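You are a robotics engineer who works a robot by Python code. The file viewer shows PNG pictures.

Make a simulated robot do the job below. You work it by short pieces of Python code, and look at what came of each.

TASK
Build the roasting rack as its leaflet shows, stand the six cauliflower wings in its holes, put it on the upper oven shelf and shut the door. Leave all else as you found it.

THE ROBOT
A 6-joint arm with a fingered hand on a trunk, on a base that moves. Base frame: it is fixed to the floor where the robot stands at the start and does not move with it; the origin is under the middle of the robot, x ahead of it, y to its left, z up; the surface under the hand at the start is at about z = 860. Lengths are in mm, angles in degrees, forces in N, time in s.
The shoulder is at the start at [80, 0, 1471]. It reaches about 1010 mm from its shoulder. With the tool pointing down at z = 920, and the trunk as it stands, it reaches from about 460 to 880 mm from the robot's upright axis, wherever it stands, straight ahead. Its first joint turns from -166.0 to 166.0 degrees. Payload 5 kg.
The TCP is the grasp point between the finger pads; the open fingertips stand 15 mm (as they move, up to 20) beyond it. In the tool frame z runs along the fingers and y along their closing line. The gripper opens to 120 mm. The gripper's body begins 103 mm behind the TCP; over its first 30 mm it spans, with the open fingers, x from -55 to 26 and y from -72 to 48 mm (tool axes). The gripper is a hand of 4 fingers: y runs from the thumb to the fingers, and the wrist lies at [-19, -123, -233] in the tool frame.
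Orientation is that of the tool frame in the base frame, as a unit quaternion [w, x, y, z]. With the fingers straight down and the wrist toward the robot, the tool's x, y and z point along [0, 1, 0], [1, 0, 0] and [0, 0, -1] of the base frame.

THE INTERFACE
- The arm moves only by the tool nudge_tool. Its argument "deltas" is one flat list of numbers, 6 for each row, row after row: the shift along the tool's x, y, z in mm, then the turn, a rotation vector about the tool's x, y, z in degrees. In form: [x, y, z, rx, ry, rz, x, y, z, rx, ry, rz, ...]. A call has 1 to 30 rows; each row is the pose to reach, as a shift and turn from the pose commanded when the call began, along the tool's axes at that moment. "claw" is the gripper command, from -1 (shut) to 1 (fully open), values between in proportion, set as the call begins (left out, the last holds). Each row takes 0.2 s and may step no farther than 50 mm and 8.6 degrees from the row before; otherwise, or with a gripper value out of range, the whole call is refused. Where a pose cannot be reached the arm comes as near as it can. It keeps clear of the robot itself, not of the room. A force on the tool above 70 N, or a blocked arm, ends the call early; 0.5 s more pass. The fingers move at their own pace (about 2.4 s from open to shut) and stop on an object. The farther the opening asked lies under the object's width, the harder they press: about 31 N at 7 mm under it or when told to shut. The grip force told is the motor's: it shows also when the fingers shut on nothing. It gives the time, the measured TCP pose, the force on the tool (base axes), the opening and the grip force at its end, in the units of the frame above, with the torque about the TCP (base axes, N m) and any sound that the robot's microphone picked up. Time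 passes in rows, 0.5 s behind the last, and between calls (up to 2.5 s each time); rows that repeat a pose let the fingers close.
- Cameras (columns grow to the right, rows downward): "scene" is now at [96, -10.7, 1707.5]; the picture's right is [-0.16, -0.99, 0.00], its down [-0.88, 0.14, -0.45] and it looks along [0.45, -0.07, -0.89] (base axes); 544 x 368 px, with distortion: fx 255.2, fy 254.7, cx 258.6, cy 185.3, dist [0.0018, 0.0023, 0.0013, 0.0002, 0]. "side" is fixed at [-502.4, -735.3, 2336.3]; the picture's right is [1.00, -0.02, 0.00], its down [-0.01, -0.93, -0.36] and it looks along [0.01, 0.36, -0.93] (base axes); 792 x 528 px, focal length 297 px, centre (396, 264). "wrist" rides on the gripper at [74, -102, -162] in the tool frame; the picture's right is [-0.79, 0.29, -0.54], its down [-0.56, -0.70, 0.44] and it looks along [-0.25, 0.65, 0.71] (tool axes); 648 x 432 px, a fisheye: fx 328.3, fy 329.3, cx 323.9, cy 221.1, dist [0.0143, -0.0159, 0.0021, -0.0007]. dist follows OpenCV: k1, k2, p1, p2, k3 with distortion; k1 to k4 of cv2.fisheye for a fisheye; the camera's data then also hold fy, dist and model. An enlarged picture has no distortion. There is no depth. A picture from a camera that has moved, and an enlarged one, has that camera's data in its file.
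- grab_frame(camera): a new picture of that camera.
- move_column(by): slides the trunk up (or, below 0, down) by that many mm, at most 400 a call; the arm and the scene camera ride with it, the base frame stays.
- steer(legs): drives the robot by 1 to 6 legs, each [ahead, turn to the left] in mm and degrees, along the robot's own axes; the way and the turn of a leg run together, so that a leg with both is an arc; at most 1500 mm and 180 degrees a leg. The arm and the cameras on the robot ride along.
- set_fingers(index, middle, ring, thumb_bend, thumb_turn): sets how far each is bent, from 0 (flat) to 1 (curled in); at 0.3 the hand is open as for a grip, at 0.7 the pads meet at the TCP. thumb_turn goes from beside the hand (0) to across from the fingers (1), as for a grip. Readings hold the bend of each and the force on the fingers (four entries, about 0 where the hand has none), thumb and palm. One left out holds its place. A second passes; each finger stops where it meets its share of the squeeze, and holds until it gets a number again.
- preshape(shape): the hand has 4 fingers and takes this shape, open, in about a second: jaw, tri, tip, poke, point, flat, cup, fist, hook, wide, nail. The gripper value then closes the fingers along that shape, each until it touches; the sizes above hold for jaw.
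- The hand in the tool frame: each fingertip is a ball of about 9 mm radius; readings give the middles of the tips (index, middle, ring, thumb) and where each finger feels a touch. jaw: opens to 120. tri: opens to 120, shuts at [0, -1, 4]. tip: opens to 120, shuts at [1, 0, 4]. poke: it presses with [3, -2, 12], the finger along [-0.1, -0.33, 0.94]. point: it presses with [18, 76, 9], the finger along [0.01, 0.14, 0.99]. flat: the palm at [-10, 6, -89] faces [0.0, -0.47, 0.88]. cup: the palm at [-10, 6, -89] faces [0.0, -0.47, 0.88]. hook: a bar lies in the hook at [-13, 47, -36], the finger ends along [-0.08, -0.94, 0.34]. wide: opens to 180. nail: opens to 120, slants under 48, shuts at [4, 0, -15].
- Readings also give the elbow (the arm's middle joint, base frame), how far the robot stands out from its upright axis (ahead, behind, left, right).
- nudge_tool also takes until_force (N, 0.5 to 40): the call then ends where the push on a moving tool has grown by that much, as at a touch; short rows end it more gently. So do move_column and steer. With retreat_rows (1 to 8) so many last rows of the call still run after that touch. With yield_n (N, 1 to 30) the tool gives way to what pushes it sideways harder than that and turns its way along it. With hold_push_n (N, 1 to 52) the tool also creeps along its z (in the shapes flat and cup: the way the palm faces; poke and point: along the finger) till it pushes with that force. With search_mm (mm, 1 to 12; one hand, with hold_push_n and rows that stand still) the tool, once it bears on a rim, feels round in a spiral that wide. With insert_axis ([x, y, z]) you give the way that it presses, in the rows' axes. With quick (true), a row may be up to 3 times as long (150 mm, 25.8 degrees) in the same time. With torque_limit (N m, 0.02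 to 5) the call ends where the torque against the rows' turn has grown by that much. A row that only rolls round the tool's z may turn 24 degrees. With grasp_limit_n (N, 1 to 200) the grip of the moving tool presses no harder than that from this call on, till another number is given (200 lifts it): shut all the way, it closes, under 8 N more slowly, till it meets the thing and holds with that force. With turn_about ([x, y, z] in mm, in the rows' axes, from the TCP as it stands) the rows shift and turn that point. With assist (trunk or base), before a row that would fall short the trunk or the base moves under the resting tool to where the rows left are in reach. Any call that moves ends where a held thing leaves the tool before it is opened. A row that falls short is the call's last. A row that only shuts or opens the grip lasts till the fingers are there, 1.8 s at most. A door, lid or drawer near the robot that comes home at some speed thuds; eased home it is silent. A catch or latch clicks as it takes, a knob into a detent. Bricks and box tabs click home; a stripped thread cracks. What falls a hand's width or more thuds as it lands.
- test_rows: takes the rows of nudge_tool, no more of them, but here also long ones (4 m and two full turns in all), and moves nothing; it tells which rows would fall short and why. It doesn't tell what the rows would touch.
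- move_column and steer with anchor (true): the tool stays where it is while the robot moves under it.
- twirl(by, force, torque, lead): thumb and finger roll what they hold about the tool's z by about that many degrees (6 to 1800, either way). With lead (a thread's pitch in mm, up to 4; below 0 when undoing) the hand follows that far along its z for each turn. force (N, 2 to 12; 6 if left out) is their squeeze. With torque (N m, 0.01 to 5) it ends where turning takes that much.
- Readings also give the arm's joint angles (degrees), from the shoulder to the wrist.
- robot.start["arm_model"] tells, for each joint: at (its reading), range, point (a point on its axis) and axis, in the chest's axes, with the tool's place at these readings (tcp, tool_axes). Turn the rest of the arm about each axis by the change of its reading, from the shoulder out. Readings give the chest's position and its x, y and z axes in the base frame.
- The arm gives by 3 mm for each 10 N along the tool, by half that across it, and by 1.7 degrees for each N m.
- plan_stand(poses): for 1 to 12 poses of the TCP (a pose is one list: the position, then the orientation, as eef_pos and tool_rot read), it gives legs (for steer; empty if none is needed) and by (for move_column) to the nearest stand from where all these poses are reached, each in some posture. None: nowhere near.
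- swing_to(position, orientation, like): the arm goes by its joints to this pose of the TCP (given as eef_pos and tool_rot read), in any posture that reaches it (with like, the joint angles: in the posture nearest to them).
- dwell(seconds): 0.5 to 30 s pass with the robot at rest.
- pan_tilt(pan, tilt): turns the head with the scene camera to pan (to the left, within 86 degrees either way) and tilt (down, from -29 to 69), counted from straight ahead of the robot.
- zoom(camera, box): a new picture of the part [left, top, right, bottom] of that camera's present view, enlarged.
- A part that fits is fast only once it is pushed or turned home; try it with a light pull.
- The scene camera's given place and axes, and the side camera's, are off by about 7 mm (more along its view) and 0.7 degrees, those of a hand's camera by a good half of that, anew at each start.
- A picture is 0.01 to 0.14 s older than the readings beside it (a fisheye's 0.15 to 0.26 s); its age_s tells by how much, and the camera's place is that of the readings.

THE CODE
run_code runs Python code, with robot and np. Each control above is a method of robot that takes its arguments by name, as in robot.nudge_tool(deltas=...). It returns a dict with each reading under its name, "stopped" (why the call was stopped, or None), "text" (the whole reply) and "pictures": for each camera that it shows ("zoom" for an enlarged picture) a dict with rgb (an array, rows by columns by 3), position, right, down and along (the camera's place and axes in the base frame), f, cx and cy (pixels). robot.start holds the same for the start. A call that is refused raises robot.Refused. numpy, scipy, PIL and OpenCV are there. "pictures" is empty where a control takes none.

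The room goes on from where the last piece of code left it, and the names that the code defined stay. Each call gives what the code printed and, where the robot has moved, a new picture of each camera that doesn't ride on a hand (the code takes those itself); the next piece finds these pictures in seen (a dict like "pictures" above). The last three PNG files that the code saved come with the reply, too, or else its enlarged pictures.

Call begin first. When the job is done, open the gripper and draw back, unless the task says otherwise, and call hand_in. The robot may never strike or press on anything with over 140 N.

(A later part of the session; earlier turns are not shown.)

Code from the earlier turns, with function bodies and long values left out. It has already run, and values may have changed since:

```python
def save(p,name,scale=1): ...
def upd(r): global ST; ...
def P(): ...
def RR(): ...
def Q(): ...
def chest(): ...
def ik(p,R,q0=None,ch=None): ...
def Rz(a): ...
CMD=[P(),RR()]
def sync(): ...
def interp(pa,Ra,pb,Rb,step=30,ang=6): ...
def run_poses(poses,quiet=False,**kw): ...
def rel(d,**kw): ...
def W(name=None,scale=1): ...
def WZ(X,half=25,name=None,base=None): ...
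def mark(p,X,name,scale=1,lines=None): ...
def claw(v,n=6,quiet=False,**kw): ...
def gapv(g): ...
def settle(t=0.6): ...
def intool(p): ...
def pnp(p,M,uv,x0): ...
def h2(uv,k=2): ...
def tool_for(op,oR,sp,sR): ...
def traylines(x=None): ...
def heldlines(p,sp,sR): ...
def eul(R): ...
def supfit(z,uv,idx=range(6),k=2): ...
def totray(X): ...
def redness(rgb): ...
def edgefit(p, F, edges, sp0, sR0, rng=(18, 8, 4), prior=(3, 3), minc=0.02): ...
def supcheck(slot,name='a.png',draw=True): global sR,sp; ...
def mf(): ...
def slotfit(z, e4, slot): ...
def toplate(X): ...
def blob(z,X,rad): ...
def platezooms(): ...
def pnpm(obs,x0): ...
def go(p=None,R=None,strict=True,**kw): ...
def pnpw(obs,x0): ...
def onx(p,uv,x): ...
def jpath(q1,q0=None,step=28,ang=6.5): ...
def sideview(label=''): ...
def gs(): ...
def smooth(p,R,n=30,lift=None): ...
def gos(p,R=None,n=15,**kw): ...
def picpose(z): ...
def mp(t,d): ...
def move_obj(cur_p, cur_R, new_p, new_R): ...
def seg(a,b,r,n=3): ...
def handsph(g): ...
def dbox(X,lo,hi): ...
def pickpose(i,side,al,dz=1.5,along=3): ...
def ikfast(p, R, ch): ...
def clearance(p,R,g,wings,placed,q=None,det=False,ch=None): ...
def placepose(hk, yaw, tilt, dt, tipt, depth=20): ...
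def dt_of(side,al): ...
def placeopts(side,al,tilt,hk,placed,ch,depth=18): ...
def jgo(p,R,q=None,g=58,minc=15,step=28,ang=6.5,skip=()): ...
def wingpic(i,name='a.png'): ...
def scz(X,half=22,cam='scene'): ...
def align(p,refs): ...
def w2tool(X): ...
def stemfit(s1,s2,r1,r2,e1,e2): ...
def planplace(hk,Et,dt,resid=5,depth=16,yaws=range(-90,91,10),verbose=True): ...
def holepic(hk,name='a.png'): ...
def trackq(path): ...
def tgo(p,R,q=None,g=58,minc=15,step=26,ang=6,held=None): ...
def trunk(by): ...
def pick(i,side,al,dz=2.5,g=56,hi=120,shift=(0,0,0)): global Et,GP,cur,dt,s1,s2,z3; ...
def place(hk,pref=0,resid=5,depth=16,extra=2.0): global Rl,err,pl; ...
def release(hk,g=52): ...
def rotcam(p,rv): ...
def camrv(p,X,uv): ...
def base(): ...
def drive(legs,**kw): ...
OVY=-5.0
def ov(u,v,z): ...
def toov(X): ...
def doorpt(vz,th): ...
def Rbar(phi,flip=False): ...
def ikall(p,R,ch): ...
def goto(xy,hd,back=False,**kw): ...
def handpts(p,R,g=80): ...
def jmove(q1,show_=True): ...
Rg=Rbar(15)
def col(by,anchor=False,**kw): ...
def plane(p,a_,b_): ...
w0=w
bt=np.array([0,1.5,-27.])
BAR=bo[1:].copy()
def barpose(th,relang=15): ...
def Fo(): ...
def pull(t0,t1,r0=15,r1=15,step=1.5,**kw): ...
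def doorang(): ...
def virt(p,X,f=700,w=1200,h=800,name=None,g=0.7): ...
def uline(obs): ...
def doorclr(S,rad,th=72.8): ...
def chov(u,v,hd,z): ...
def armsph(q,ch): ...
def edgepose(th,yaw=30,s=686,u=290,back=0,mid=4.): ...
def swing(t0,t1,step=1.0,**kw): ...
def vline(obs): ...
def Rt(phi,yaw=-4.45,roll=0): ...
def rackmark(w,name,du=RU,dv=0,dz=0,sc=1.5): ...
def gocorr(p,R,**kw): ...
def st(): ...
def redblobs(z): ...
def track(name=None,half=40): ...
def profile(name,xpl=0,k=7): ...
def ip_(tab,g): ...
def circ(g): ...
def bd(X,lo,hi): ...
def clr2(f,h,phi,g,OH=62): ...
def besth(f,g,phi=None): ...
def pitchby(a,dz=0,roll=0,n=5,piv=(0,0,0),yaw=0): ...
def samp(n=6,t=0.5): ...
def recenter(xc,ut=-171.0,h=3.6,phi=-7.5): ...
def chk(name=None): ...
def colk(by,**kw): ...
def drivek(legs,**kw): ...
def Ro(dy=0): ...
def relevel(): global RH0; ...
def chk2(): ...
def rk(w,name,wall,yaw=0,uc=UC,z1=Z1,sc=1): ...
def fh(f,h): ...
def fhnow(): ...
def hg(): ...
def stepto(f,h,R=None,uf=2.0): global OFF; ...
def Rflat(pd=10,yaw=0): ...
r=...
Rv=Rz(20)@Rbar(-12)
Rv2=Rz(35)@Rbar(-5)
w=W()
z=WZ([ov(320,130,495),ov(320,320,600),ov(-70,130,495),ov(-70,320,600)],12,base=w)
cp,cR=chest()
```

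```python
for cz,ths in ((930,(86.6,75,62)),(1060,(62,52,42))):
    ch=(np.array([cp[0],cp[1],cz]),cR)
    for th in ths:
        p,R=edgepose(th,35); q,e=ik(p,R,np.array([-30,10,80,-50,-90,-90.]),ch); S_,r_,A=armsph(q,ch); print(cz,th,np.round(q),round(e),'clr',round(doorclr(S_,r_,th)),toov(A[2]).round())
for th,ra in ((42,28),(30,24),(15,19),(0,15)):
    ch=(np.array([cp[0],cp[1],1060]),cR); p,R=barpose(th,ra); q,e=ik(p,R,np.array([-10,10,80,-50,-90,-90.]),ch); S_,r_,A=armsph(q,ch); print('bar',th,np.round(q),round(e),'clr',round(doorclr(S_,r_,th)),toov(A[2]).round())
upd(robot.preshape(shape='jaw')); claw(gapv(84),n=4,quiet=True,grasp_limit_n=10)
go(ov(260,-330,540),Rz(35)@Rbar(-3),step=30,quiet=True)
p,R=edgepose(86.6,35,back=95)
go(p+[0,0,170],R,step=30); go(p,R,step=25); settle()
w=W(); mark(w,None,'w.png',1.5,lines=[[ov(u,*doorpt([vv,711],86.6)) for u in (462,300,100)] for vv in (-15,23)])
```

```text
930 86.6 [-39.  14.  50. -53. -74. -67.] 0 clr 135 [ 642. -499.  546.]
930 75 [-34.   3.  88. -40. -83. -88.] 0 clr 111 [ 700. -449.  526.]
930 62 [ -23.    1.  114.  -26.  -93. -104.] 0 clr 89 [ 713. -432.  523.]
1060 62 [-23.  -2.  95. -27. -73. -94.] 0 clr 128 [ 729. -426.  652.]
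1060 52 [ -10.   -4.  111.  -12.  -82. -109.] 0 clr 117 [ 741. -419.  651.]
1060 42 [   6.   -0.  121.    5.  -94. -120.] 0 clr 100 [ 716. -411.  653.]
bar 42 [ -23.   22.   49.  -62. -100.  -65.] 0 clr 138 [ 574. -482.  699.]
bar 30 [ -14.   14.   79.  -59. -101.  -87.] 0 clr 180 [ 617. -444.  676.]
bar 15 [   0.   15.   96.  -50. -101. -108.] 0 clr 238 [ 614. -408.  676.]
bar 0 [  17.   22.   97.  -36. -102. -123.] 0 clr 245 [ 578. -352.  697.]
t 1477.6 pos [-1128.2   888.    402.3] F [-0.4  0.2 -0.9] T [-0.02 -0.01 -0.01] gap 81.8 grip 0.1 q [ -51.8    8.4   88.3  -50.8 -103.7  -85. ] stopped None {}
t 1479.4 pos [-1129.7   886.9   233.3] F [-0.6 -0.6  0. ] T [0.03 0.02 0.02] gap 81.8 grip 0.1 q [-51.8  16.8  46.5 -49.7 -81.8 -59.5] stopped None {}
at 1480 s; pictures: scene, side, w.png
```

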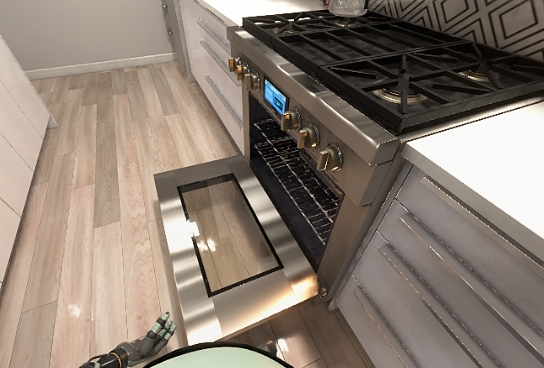

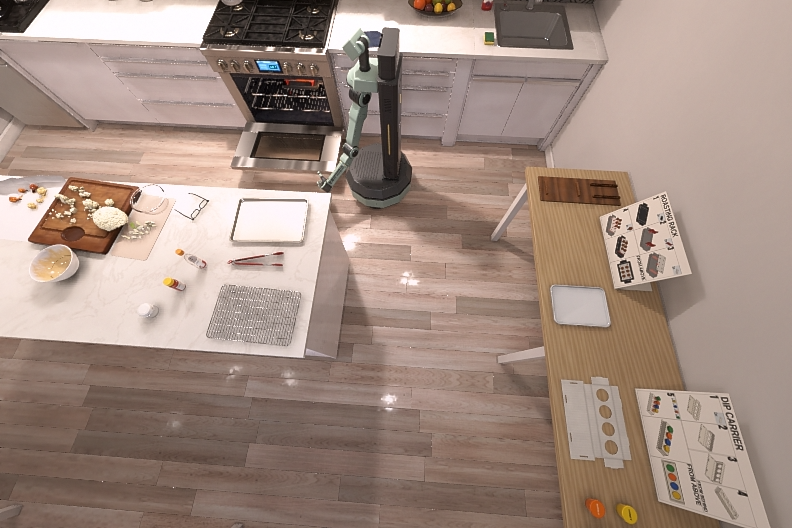

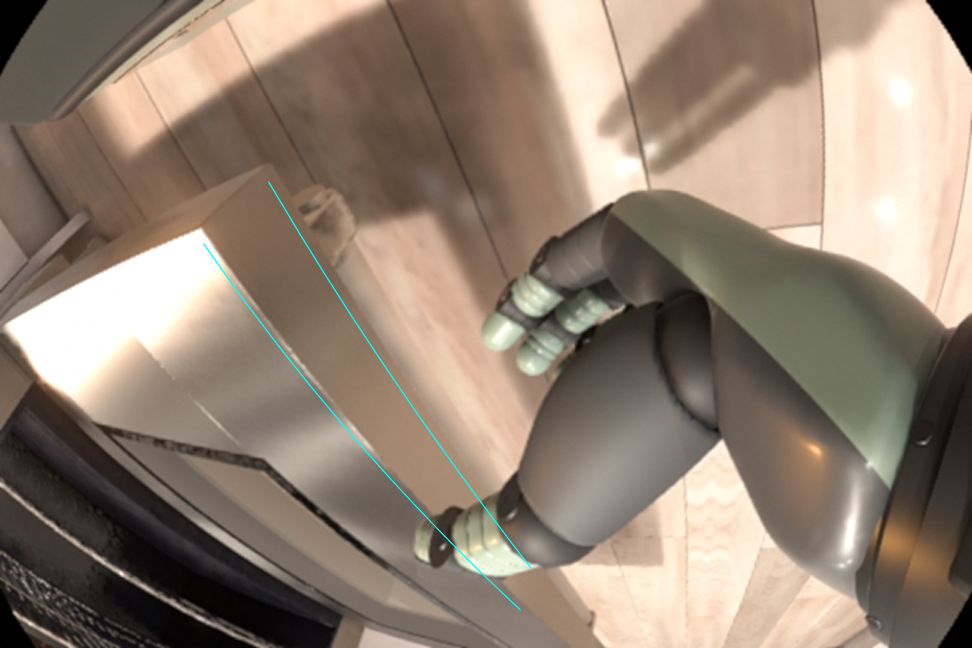

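```python
def ep(th,back=0): return edgepose(th,35,s=682,back=back)
p,R=ep(86.6); r=go(p,R,step=12,until_force=5)
claw(-1,n=8,grasp_limit_n=12,quiet=True); settle(); gs(); print(Fo())
def swing(t0,t1,step=1.2,**kw):
    n=int(np.ceil(abs(t1-t0)/step)); r=run_poses([ep(t0+(t1-t0)*i/n) for i in range(1,n+1)],**kw); settle(); gs(); print(toov(P()),Fo()); return r
r=swing(86.6,75)
if not r['stopped']: r=swing(75,62)
```

```text
t 1484.4 pos [-1176.9   974.    227.7] F [-1.4 -0.8 -0.2] T [ 0.    0.02 -0.02] gap 81.8 grip 0.1 q [-38.7  14.2  49.7 -53.5 -72.8 -67.5] stopped None {}
   touch [[7.6, 21.2, 3.7], [-14.0, 21.0, 5.0], [-36.0, 22.3, 0.6], [0.2, -21.6, 2.4]] ff [5.9, 4.3, 1.5, 0.0, 9.7] gap 38.3
[0.02 0.74 0.24]
t 1490.8 pos [-1174.6   987.7   324.1] F [-2.9  0.1 -3.9] T [-0.03 -0.13  0.02] gap 37.0 grip 11.4 q [-33.4   3.   88.  -40.4 -81.7 -88.3] stopped None {}
   touch [[8.4, 21.3, 4.5], [-13.9, 21.8, 4.7], [-35.7, 21.9, -0.7], [-0.7, -20.0, 4.0]] ff [6.7, 5.3, 2.3, 0.0, 8.6] gap 35.8
[ 290.44 -457.03  324.  ] [-2.55 -0.31 -5.34]
t 1494.0 pos [-1171.3  1028.    424.4] F [-3.  -1.4 -4.6] T [ 0.04 -0.09  0.03] gap 36.3 grip 11.5 q [ -22.3    0.2  113.9  -25.4  -92.  -104.7] stopped None {}
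   touch [[6.3, 21.0, 5.6], [-13.5, 21.8, 5.5], [-34.8, 22.0, 0.2], [0.1, -20.7, 3.0]] ff [6.5, 5.4, 1.9, 0.0, 9.3] gap 36.3
[ 290.09 -416.3   424.5 ] [-3.34 -0.51 -4.46]
at 1495 s; pictures: scene, side
```

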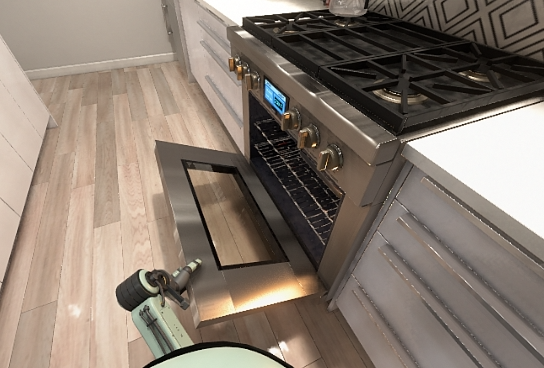

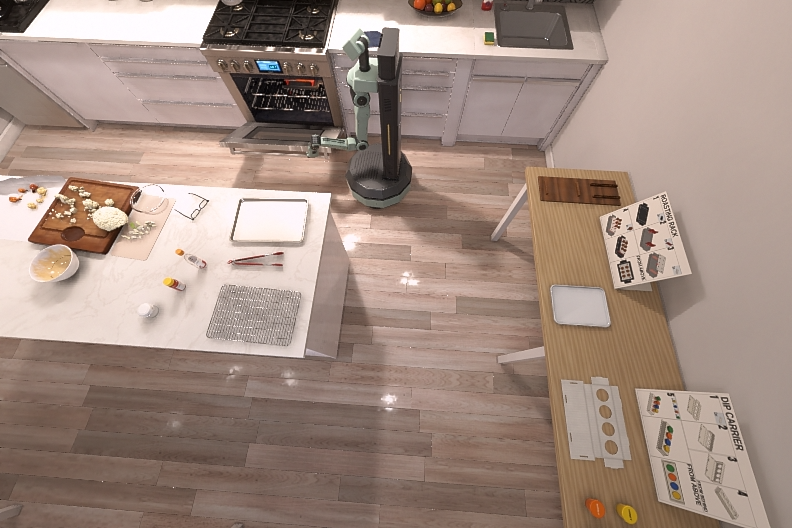

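```python
col(130,anchor=True); print(Fo())
r=swing(62,42)
r=swing(42,42.4)
claw(gapv(70),n=6,quiet=True); settle(1.5); gs(); print(Fo())
p,R=ep(42.4,back=75); print(ik(p,R))
go(p,R,step=15,until_force=5)
w=W(); mark(w,None,'w.png',1.5,lines=[[ov(u,*doorpt([vv,711],42.4)) for u in (462,300,100)] for vv in (-15,23)]+[[ov(u,*doorpt(BAR,42.4)) for u in (410,300,100)]])
```

```text
chest 1059.5 tcp(oven) [ 290.1 -416.4  424.5] None
[-2.35 -0.01 -3.37]
t 1501.3 pos [-1162.4  1128.9   555.7] F [-4.6  0.4 -5. ] T [ 0.04 -0.08  0.05] gap 36.4 grip 12.1 q [   6.7   -0.2  120.4    5.5  -93.3 -121.4] stopped None {}
   touch [[7.3, 21.5, 4.7], [-14.7, 21.8, 4.3], [-34.9, 22.1, 0.4], [0.1, -20.5, 2.4]] ff [6.1, 5.3, 1.5, 0.0, 9.2] gap 36.4
[ 290.06 -315.02  555.7 ] [-3.31 -0.01 -5.52]
t 1502.5 pos [-1162.7  1127.    556.1] F [-1.8  3.4 -2. ] T [ 0.06 -0.08  0.01] gap 36.6 grip 11.9 q [   5.9   -0.5  120.3    4.5  -92.6 -120.6] stopped None {}
   touch [[7.2, 19.5, 4.9], [-14.5, 19.5, 4.6], [-34.9, 21.0, 0.3], [0.0, -21.8, 2.1]] ff [5.1, 4.4, 0.7, 0.0, 10.6] gap 36.5
[ 290.13 -316.92  556.2 ] [-3.34  3.65 -3.34]
   touch None ff [0.0, 0.0, 0.0, 0.0, 0.1] gap 67.7
[ 0.02  0.04 -0.09]
(array([  -0.92,   -3.6 ,  132.11,    1.27, -101.27, -114.56]), 5.545636728111761e-11)
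t 1511.5 pos [-1123.2  1081.8   599.8] F [-0.7  1.1  0.6] T [ 0.   -0.04  0.  ] gap 67.7 grip 0.1 q [  -0.5   -3.9  132.3    1.7 -100.9 -114.7] stopped None {}
at 1511 s; pictures: scene, side, w.png
```

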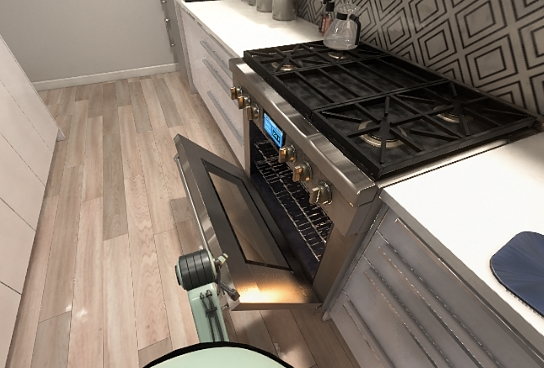

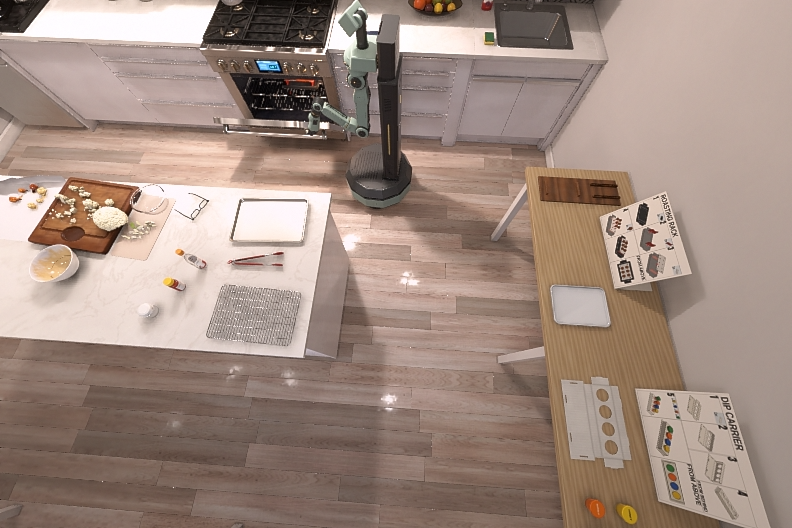

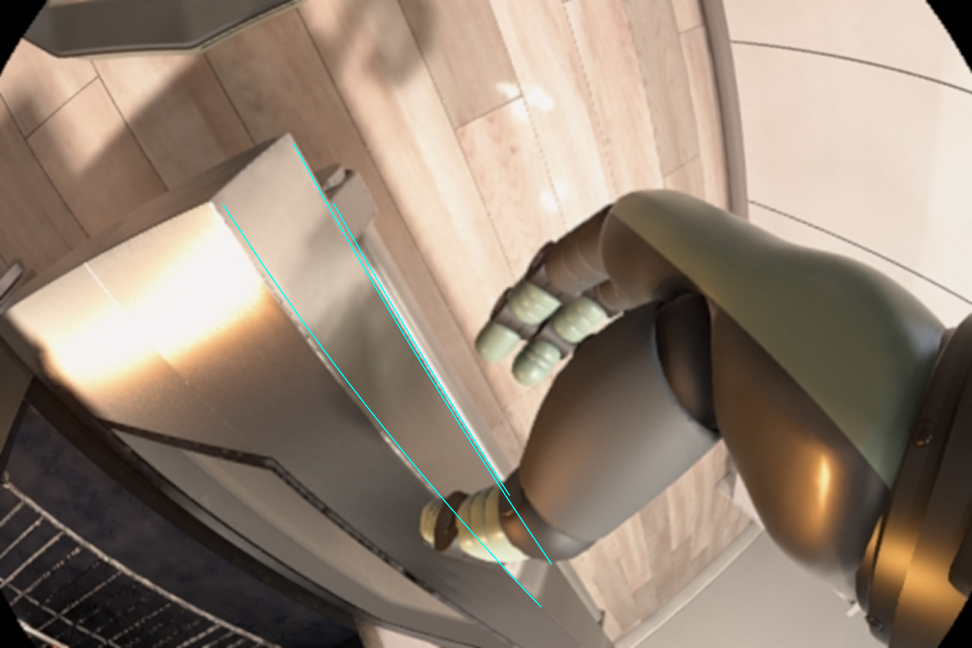

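```python
HINGE=np.array([7.,200.]); UB=300; TH0=42.0
pb,Rb=barpose(TH0,28); pre=pb-Rb[:,2]*100
print(toov(pb),toov(pre))
way=[(ov(320,-470,620),Rz(25)@Rbar(25)),(ov(305,-490,540),Rz(18)@Rbar(0)),(pre,Rz(10)@Rb)]
q=Q(); cur=(CMD[0],CMD[1]); allp=[]
for p_,R_ in way:
    seg_=interp(cur[0],cur[1],p_,R_,25,6); cur=(p_,R_); allp+=seg_
for p_,R_ in allp:
    q,e=ik(p_,R_,q); S_,r_=handpts(p_,R_,68); o=toov(S_); cb=(np.linalg.norm(o[:,1:]-doorpt(BAR,TH0),axis=1)-r_-20).min()
    print(np.round(toov(p_)),np.round(q),round(e,1),'door',round(doorclr(S_,r_,TH0)-45),'bar',round(cb))
print(ik(pre,Rb,q),ik(pb,Rb,q))
```

```text
[ 300.   -333.82  491.24] [ 300.   -430.85  467.05]
[ 331. -378.  603.] [  -8.   -1.  131.   -6. -105. -111.] 0.0 door -8 bar 62
[ 329. -396.  607.] [ -14.    1.  128.  -13. -108. -109.] 0.0 door 10 bar 71
[ 327. -415.  610.] [ -19.    4.  125.  -19. -112. -108.] 0.0 door 30 bar 83
[ 324. -433.  613.] [ -24.    7.  121.  -24. -115. -106.] 1.1 door 51 bar 95
[ 322. -452.  617.] [ -28.    9.  116.  -29. -115. -105.] 13.8 door 71 bar 108
[ 320. -470.  620.] [ -31.   11.  110.  -33. -115. -104.] 26.6 door 92 bar 122
[ 317. -474.  604.] [ -34.   12.  105.  -38. -115. -101.] 11.1 door 94 bar 113
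[ 314. -478.  588.] [ -36.   13.  100.  -42. -114.  -97.] 0.0 door 97 bar 105
[ 311. -482.  572.] [ -38.   14.   93.  -45. -112.  -92.] 0.0 door 102 bar 99
[ 308. -486.  556.] [ -39.   15.   85.  -49. -109.  -87.] 0.0 door 108 bar 95
[ 305. -490.  540.] [ -40.   17.   77.  -52. -107.  -81.] 0.0 door 116 bar 93
[ 304. -475.  522.] [ -39.   18.   70.  -54. -105.  -77.] 0.0 door 106 bar 76
[ 302. -460.  504.] [ -38.   19.   62.  -56. -103.  -72.] 0.0 door 99 bar 61
[ 301. -446.  485.] [ -37.   22.   52.  -58. -101.  -66.] 0.0 door 95 bar 52
[ 300. -431.  467.] [-35.  27.  38. -59. -98. -57.] 0.0 door 94 bar 49
(array([-32.96,  40.39,  11.91, -53.58, -96.23, -43.84]), 6.331749577443636) (array([ -23.25,   22.83,   48.54,  -61.43, -100.  ,  -64.71]), 5.63697033326448e-13)
at 1511 s; pictures: none, as the robot has not moved
```

```python
pre=pb-Rb[:,2]*75
way=[(ov(325,-455,595),Rz(38)@Rbar(18)),(ov(305,-480,530),Rz(22)@Rbar(-3)),(pre,Rz(4)@Rb)]
q=Q(); cur=(CMD[0],CMD[1]); allp=[]
for p_,R_ in way:
    seg_=interp(cur[0],cur[1],p_,R_,20,5); cur=(p_,R_); allp+=seg_
worst=[]
for p_,R_ in allp:
    q,e=ik(p_,R_,q); S_,r_=handpts(p_,R_,68); o=toov(S_); cb=(np.linalg.norm(o[:,1:]-doorpt(BAR,TH0),axis=1)-r_-16).min(); worst.append((e,abs(q[4]),-doorclr(S_,r_,TH0),-cb))
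print(np.max(worst,0))
assert np.max(worst,0)[0]<1 and np.max(worst,0)[3]<-15
r=run_poses(allp); assert not r['stopped']
claw(gapv(58),n=3,quiet=True); settle()
w=W(); mark(w,None,'w.png',1.5,lines=[[ov(u,*doorpt(BAR,TH0)) for u in (410,300,100,-100)]])
```

```text
[  0.   108.89 -30.94 -33.86]
t 1515.5 pos [-1158.1  1037.7   474.2] F [0.2 1.2 0.2] T [ 0.01 -0.03  0.04] gap 67.8 grip 0.1 q [ -31.6   28.1   36.3  -58.5 -100.   -56.4] stopped None {}
at 1517 s; pictures: scene, side, w.png
```

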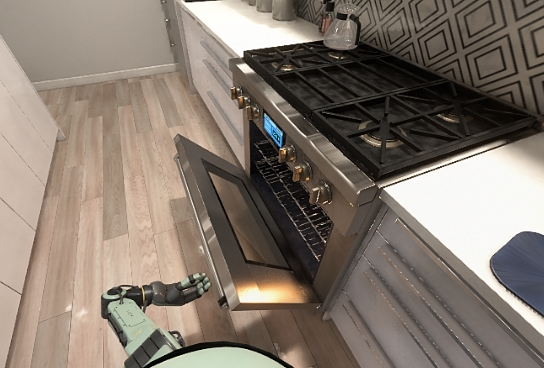

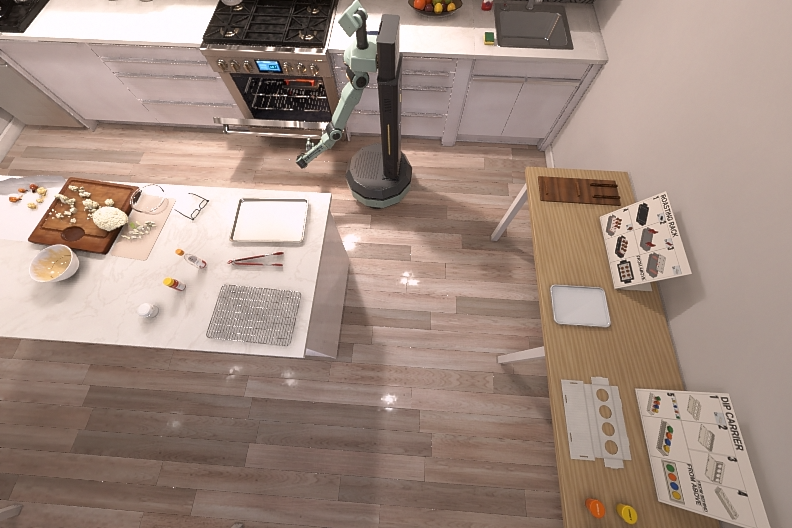

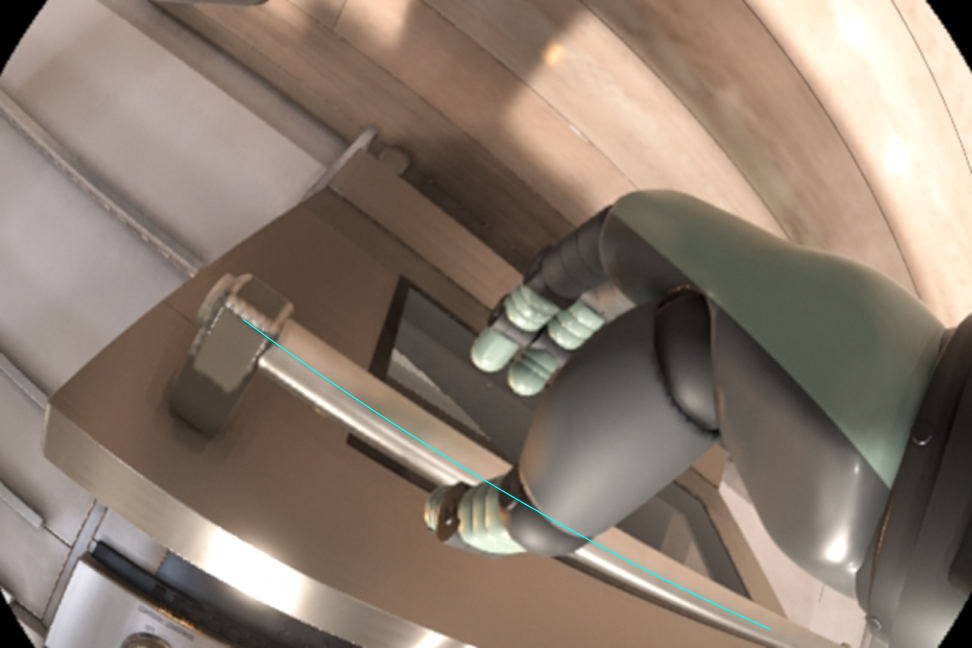

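```python
r=go(pb-Rb[:,2]*4,Rb,step=12,until_force=4); 
claw(-1,n=8,quiet=True,grasp_limit_n=12); settle(); gs(); print(Fo()); sync()
th=doorang(); print(th, toov(P()+RR()@bt))
r=pull(th,26,28,23)
if not r['stopped']: r=pull(26,10,23,17)
```

```text
t 1520.9 pos [-1153.   1104.4   490.2] F [-0.7  0.3  0.9] T [-0.03  0.01 -0.02] gap 58.2 grip 0.0 q [ -23.7   23.1   48.1  -61.1 -100.3  -64.2] stopped None {}
   touch [[8.9, 11.0, -21.4], None, [-37.3, 6.5, -13.8], [0.6, -16.3, -22.2]] ff [28.1, 0.0, 0.4, 0.0, 17.5] gap 1.3
[-1.25  5.58 -4.02]
42.34763712210255 [ 301.99 -361.58  481.19]
t 1528.0 pos [-1146.4  1201.7   574.6] F [  1.1   4.6 -14.5] T [0.19 0.33 0.01] gap 0.0 grip 12.1 q [ -10.8   13.8   84.8  -56.7 -101.   -92.9] stopped None {}
   touch [[10.2, 10.0, -20.6], None, [-36.8, 5.3, -12.8], [0.4, -17.4, -21.7]] ff [29.1, 0.0, 0.7, 0.1, 17.2] gap 0.0
bar [ 299.74 -267.98  571.83] F oven [ -0.5    5.48 -14.25] radial -14.7 tang(open +) 4.1
t 1531.2 pos [-1136.9  1316.6   629.7] F [ -0.3   4.3 -19.9] T [ 0.2   0.27 -0.1 ] gap 0.0 grip 12.5 q [   5.7   16.5   97.3  -46.2 -100.2 -112.9] stopped None {}
   touch [[10.4, 11.1, -22.0], None, [-37.0, 5.7, -13.8], [1.1, -16.7, -21.5]] ff [32.0, 0.1, 0.4, 0.1, 16.5] gap 0.0
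bar [ 299.11 -152.78  631.67] F oven [  0.29   3.48 -19.54] radial -19.5 tang(open +) 3.5
at 1532 s; pictures: scene, side
```

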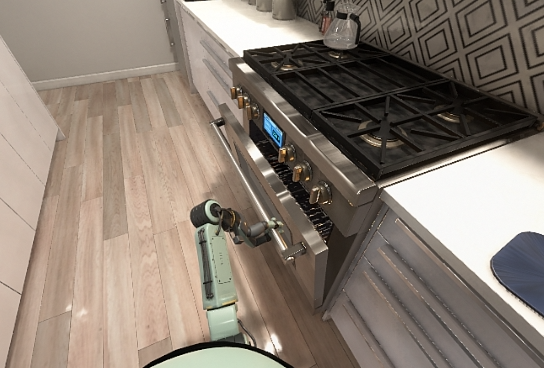

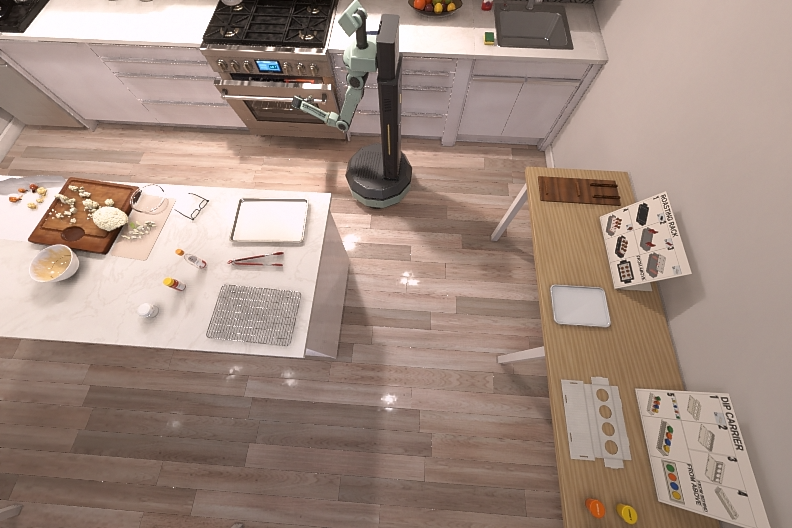

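```python
bt=np.array([0,-4.5,-26.])
r=pull(10,9,17,17,step=.25)
r=pull(9,2,17,15,step=.45)
r=pull(2,-0.4,15,15,step=.2,until_force=22); print(r['text'][:900])
```

```text
t 1533.0 pos [-1137.2  1319.1   630.2] F [  3.4  -0.7 -10.5] T [0.17 0.25 0.01] gap 0.0 grip 12.0 q [   6.4   16.7   97.4  -45.2 -100.2 -113.5] stopped None {}
   touch [[10.1, 10.2, -22.5], None, None, [1.9, -16.9, -21.9]] ff [27.9, 0.1, 0.0, 0.0, 18.8] gap 0.0
bar [ 298.73 -148.49  638.19] F oven [  3.67  -0.03 -10.97] radial -10.3 tang(open +) 3.7
t 1537.2 pos [-1131.3  1376.8   643.4] F [ 3.5  8.2 -9.2] T [-0.08  0.19  0.01] gap 1.4 grip 12.2 q [  14.7   20.5   97.2  -38.3 -100.5 -120.8] stopped None {}
   touch [[9.3, 9.7, -21.4], None, None, [1.1, -18.1, -21.8]] ff [24.8, 0.0, 0.1, 0.1, 20.9] gap 1.4
bar [299.52 -89.63 653.71] F oven [ 3.12  8.36 -8.84] radial -10.4 tang(open +) -6.3
t 1540.4 pos [-1129.8  1391.6   643.5] F [  2.3  -1.5 -12.3] T [ 0.2   0.28 -0.04] gap 0.8 grip 11.8 q [  17.    21.9   96.7  -35.8 -101.1 -122.7] stopped None {'heard': 'click'}
   touch [[9.9, 10.4, -23.0], None, None, [1.1, -17.4, -22.1]] ff [29.6, 0.0, 0.0, 0.0, 19.4] gap 1.7
bar [299.48 -74.07 654.71] F oven [  2.57  -1.23 -12.3 ] radial -11.9 tang(open +) 3.4
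t: 1540.4
eef_pos: [-1129.8, 1391.6, 643.5]
tool_rot: [-0.606, 0.794, -0.037, 0.026]
ft_force: [2.3, -1.5, -12.3]
wrist_torque: [0.2, 0.28, -0.04]
finger_gap: 0.8
grip_force: 11.8
shape: jaw
bend: [0.62, 0.71, 0.72, 0.67, 1.0]
finger forces: [28.8, 0.0, 0.0, 0.0, 19.1, 0.2]
fingertips: [[7.8, 11.3, 6.7], [-14.5, 5.8, 2.6], [-34.7, 1.9, -0.9], [0.6, -15.9, 3.7]]
touch: [[8.4, 10.3, -21.1], -, -, [1.4, -16.9, -22.4]]
joint angles: [17.0, 21.9, 0.0, 96.7, -35.8, -101.1, -122.7]
elbow: [-877.9, 1065.0, 696.5]
joints allow a turn about the tool's z of: [260.0, -70.0]
trunk travel left (down, up): [-339.0, 501.0]
robot x, y, heading: [-629.1, 975.4, 171.7]
stands out: [619.0, 296.0, 338.0, 365.0]
chest position: [-631.4, 975.7, 1059.2]
chest axes: [[-0.9897, 0.1429, -0.0008], [-0.1429, -0.9897, 0.0005], [-0.0008, 0.0006, 1.0]]
head pan, tilt: [-19.9, 45.1]
heard: click
at 1541 s; pictures: scene, side
```

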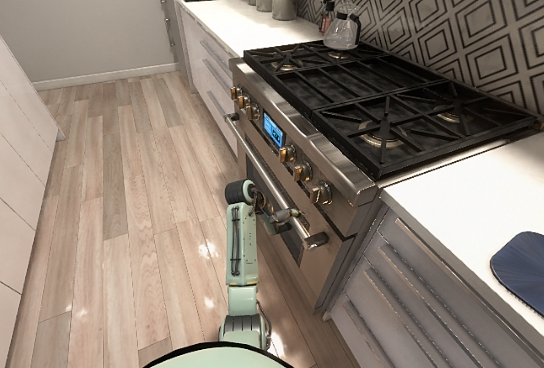

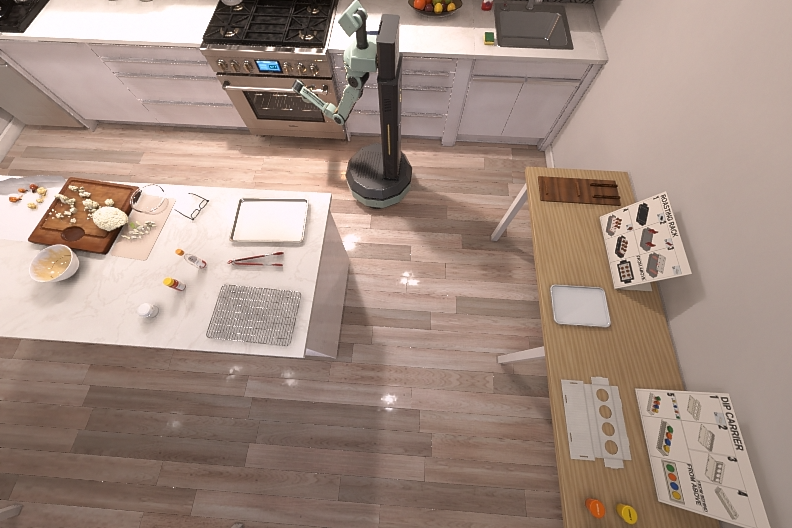

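```python
claw(gapv(62),n=7,quiet=True,grasp_limit_n=200); settle(1.0); gs(); print(Fo()); sync()
go(P()-RR()[:,2]*130,step=15,until_force=6)
claw(1,n=6,quiet=True)
go(ov(300,-190.4,689.1),Rg,step=20); settle(1.0)
w=W(); mark(w,[ov(404,-86,652),ov(462,-12,711)],'w.png',1.5,lines=[[ov(u,-72,654) for u in (410,200,0,-200)]])
mark(w0,[ov(404,-86,652),ov(462,-12,711)],'w0.png',1.5,lines=[[ov(u,-72,654) for u in (410,200,0,-200)]])
z=scz(ov(250,0,680),85); save(z,'z.png',2)
```

```text
touch None ff [0.0, 0.0, 0.0, 0.0, 0.0] gap 62.5
[-0.02 -0.06 -0.15]
t 1550.8 pos [-1142.3  1267.3   679. ] F [ 0.6 -0.1  0.5] T [0.01 0.01 0.05] gap 62.5 grip 0.1 q [   2.7   20.7  105.3  -41.8 -114.6 -117.9] stopped None {}
Traceback (most recent call last):
  File "code220", line 4, in <module>
    go(ov(300,-190.4,689.1),Rg,step=20); settle(1.0)
    ~~^^^^^^^^^^^^^^^^^^^^^^^^^^^^^^^^^
  File "code47", line 5, in go
    r=_go(p,R,**kw)
  File "code5", line 69, in go
    if e>3: raise Exception('unreachable %s err %.1f q %s'%(pp,e,q))
            ^^^^^^^^^^^^^^^^^^^^^^^^^^^^^^^^^^^^^^^^^^^^^^^^^^^^^^^^
Exception: unreachable [-1141.74  1252.18   689.1 ] err 6.4 q [   0.91   20.38  106.45  -43.35 -115.   -117.55]
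at 1557 s; pictures: scene, side
```

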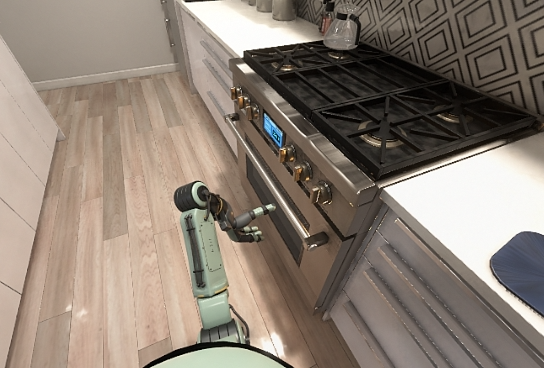

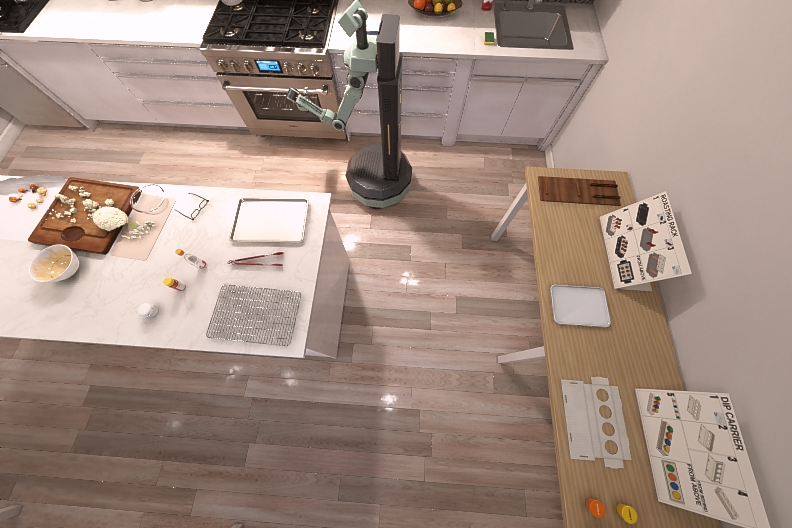

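```python
settle(1.0)
w=W(); mark(w,[ov(404,-86,652),ov(462,-12,711)],'w.png',1.5,lines=[[ov(u,-72,654) for u in (410,200,0,-200)]])
Rv=Rz(25)@Rbar(-15)
go(ov(130,-330,600),Rv,step=25); settle()
w=W(); v0=virt(w,ov(100,0,600),f=560,name='v0.png',g=.8)
z=scz(ov(250,0,680),85); save(z,'z.png',2)
```

```text
t 1563.5 pos [-1323.2  1128.2   602.3] F [ 0.   0.1 -0.2] T [-0.02  0.01 -0.01] gap 113.4 grip 0.0 q [-19.3  26.7  61.1 -68.1 -80.9 -91.2] stopped None {}
at 1567 s; pictures: scene, side, w.png, v0.png, z.png
```

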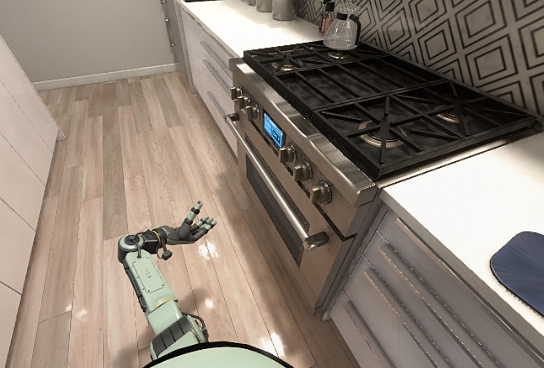

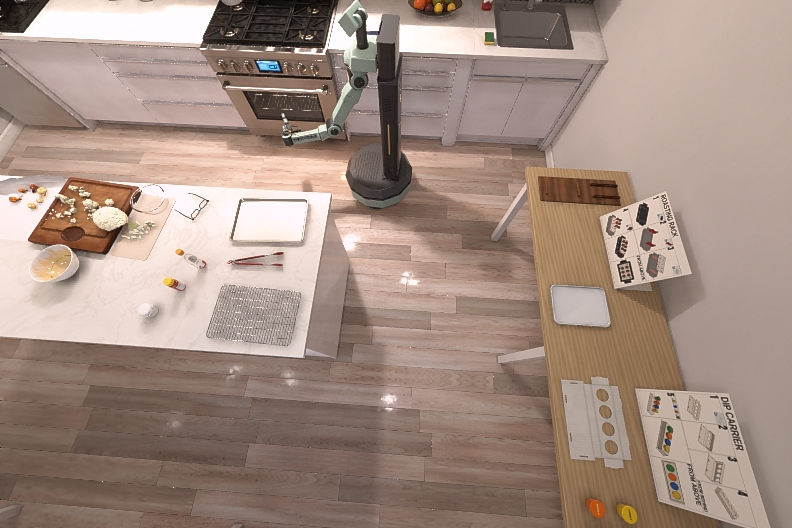

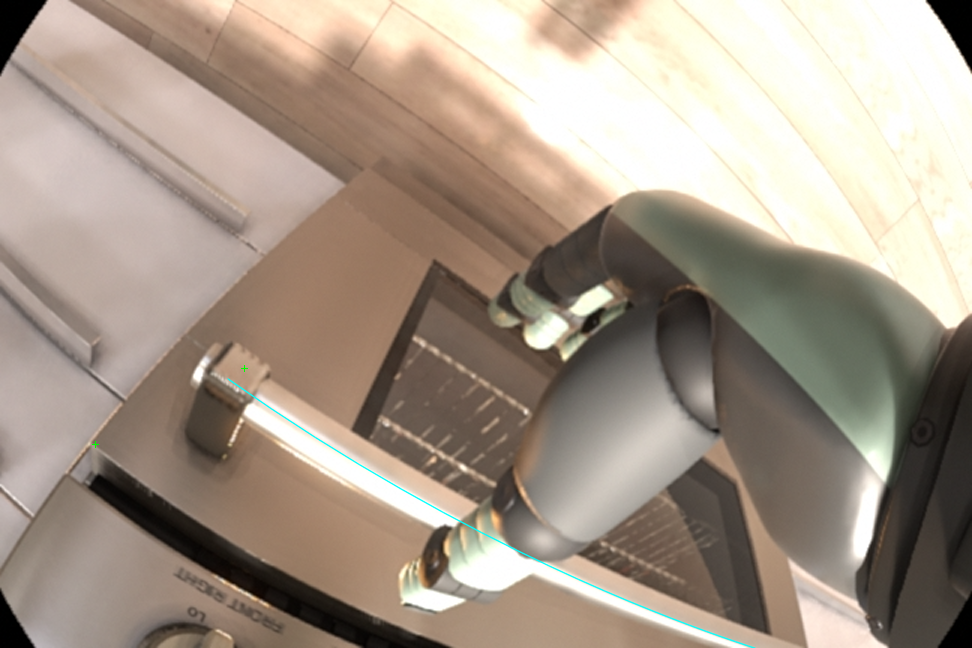

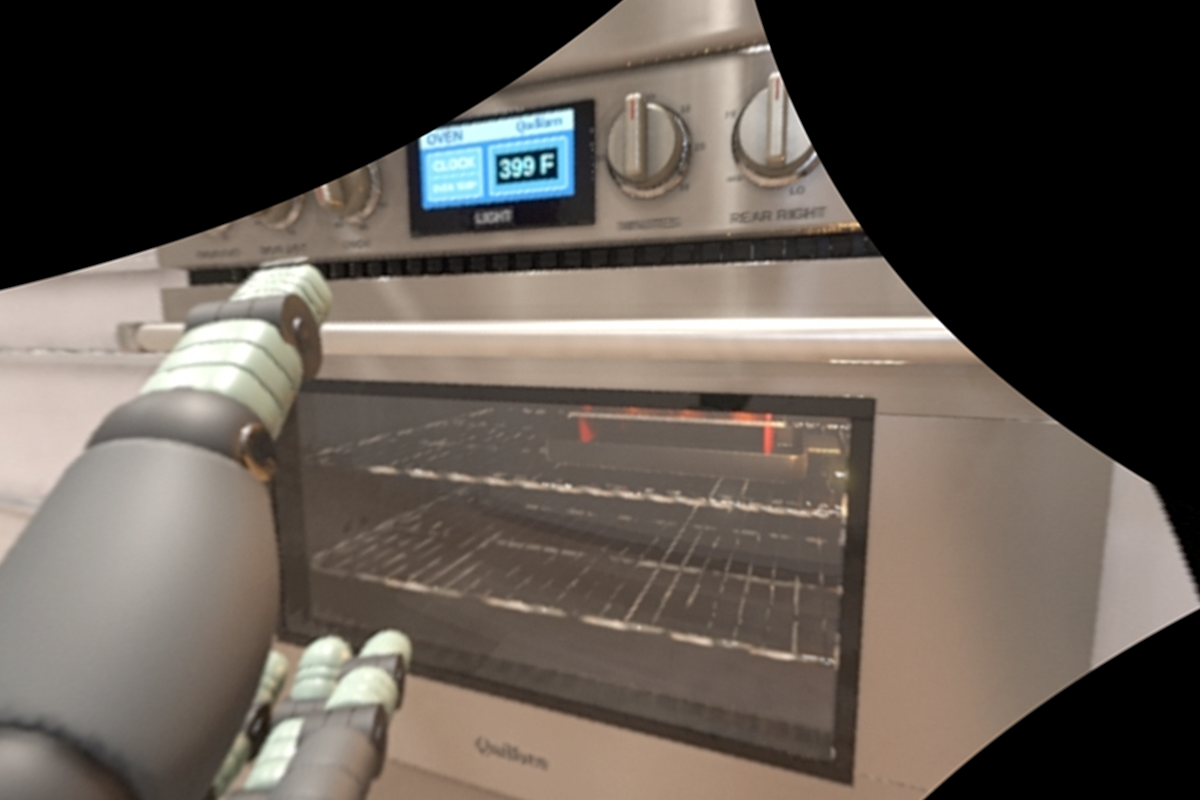

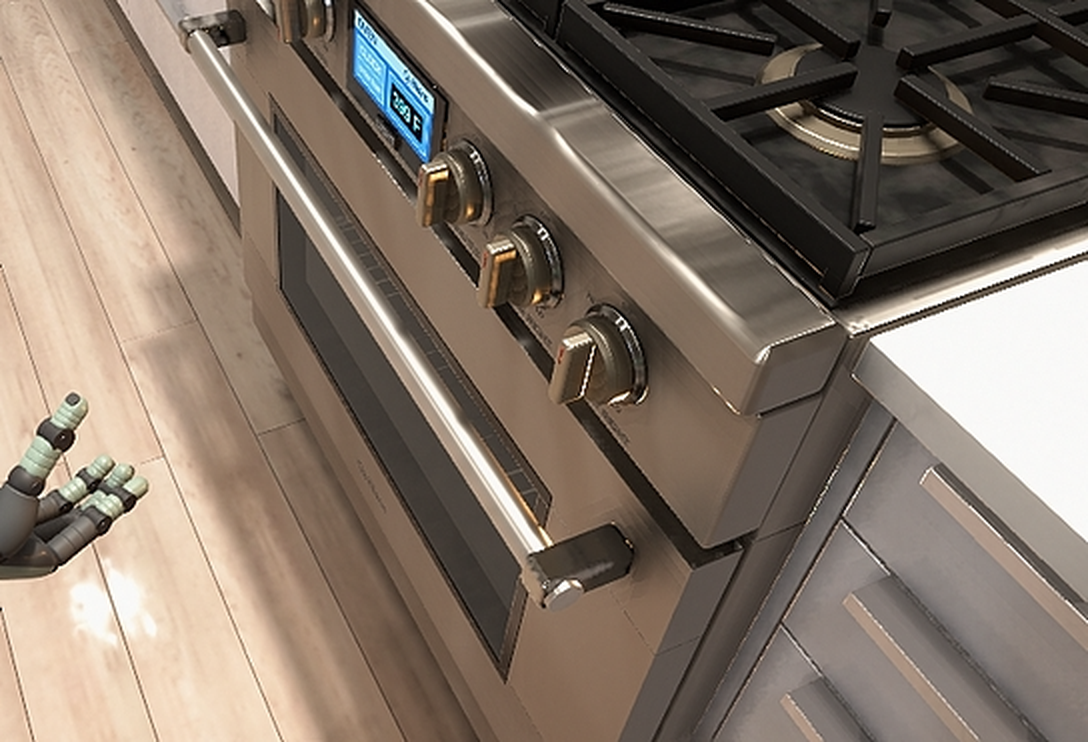

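```python
from PIL import Image
for cam in ["scene","wrist","side"]:
    r = robot.grab_frame(camera=cam)
    p = r["pictures"][cam]
    Image.fromarray(p["rgb"]).save(f"final_{cam}.png")
print(r["text"][:1500])
```

```text
taken
at 1569 s; pictures: final_scene.png, final_wrist.png, final_side.png
```

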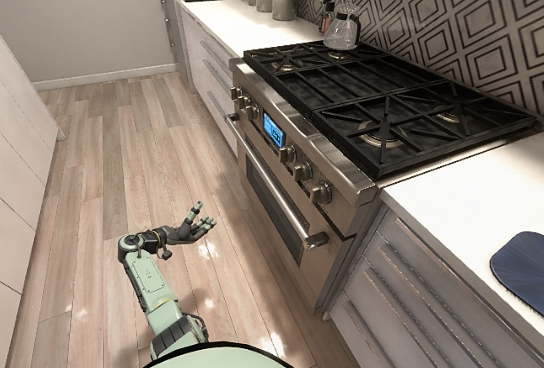

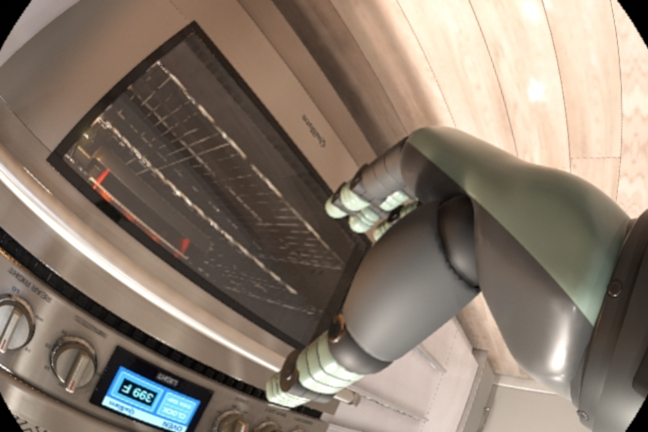

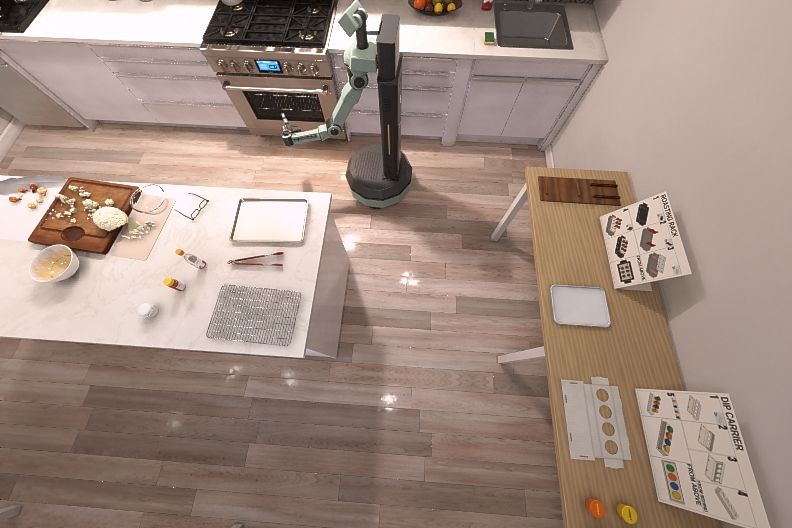

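Request:
hand_in()

```text
Handed in.
```

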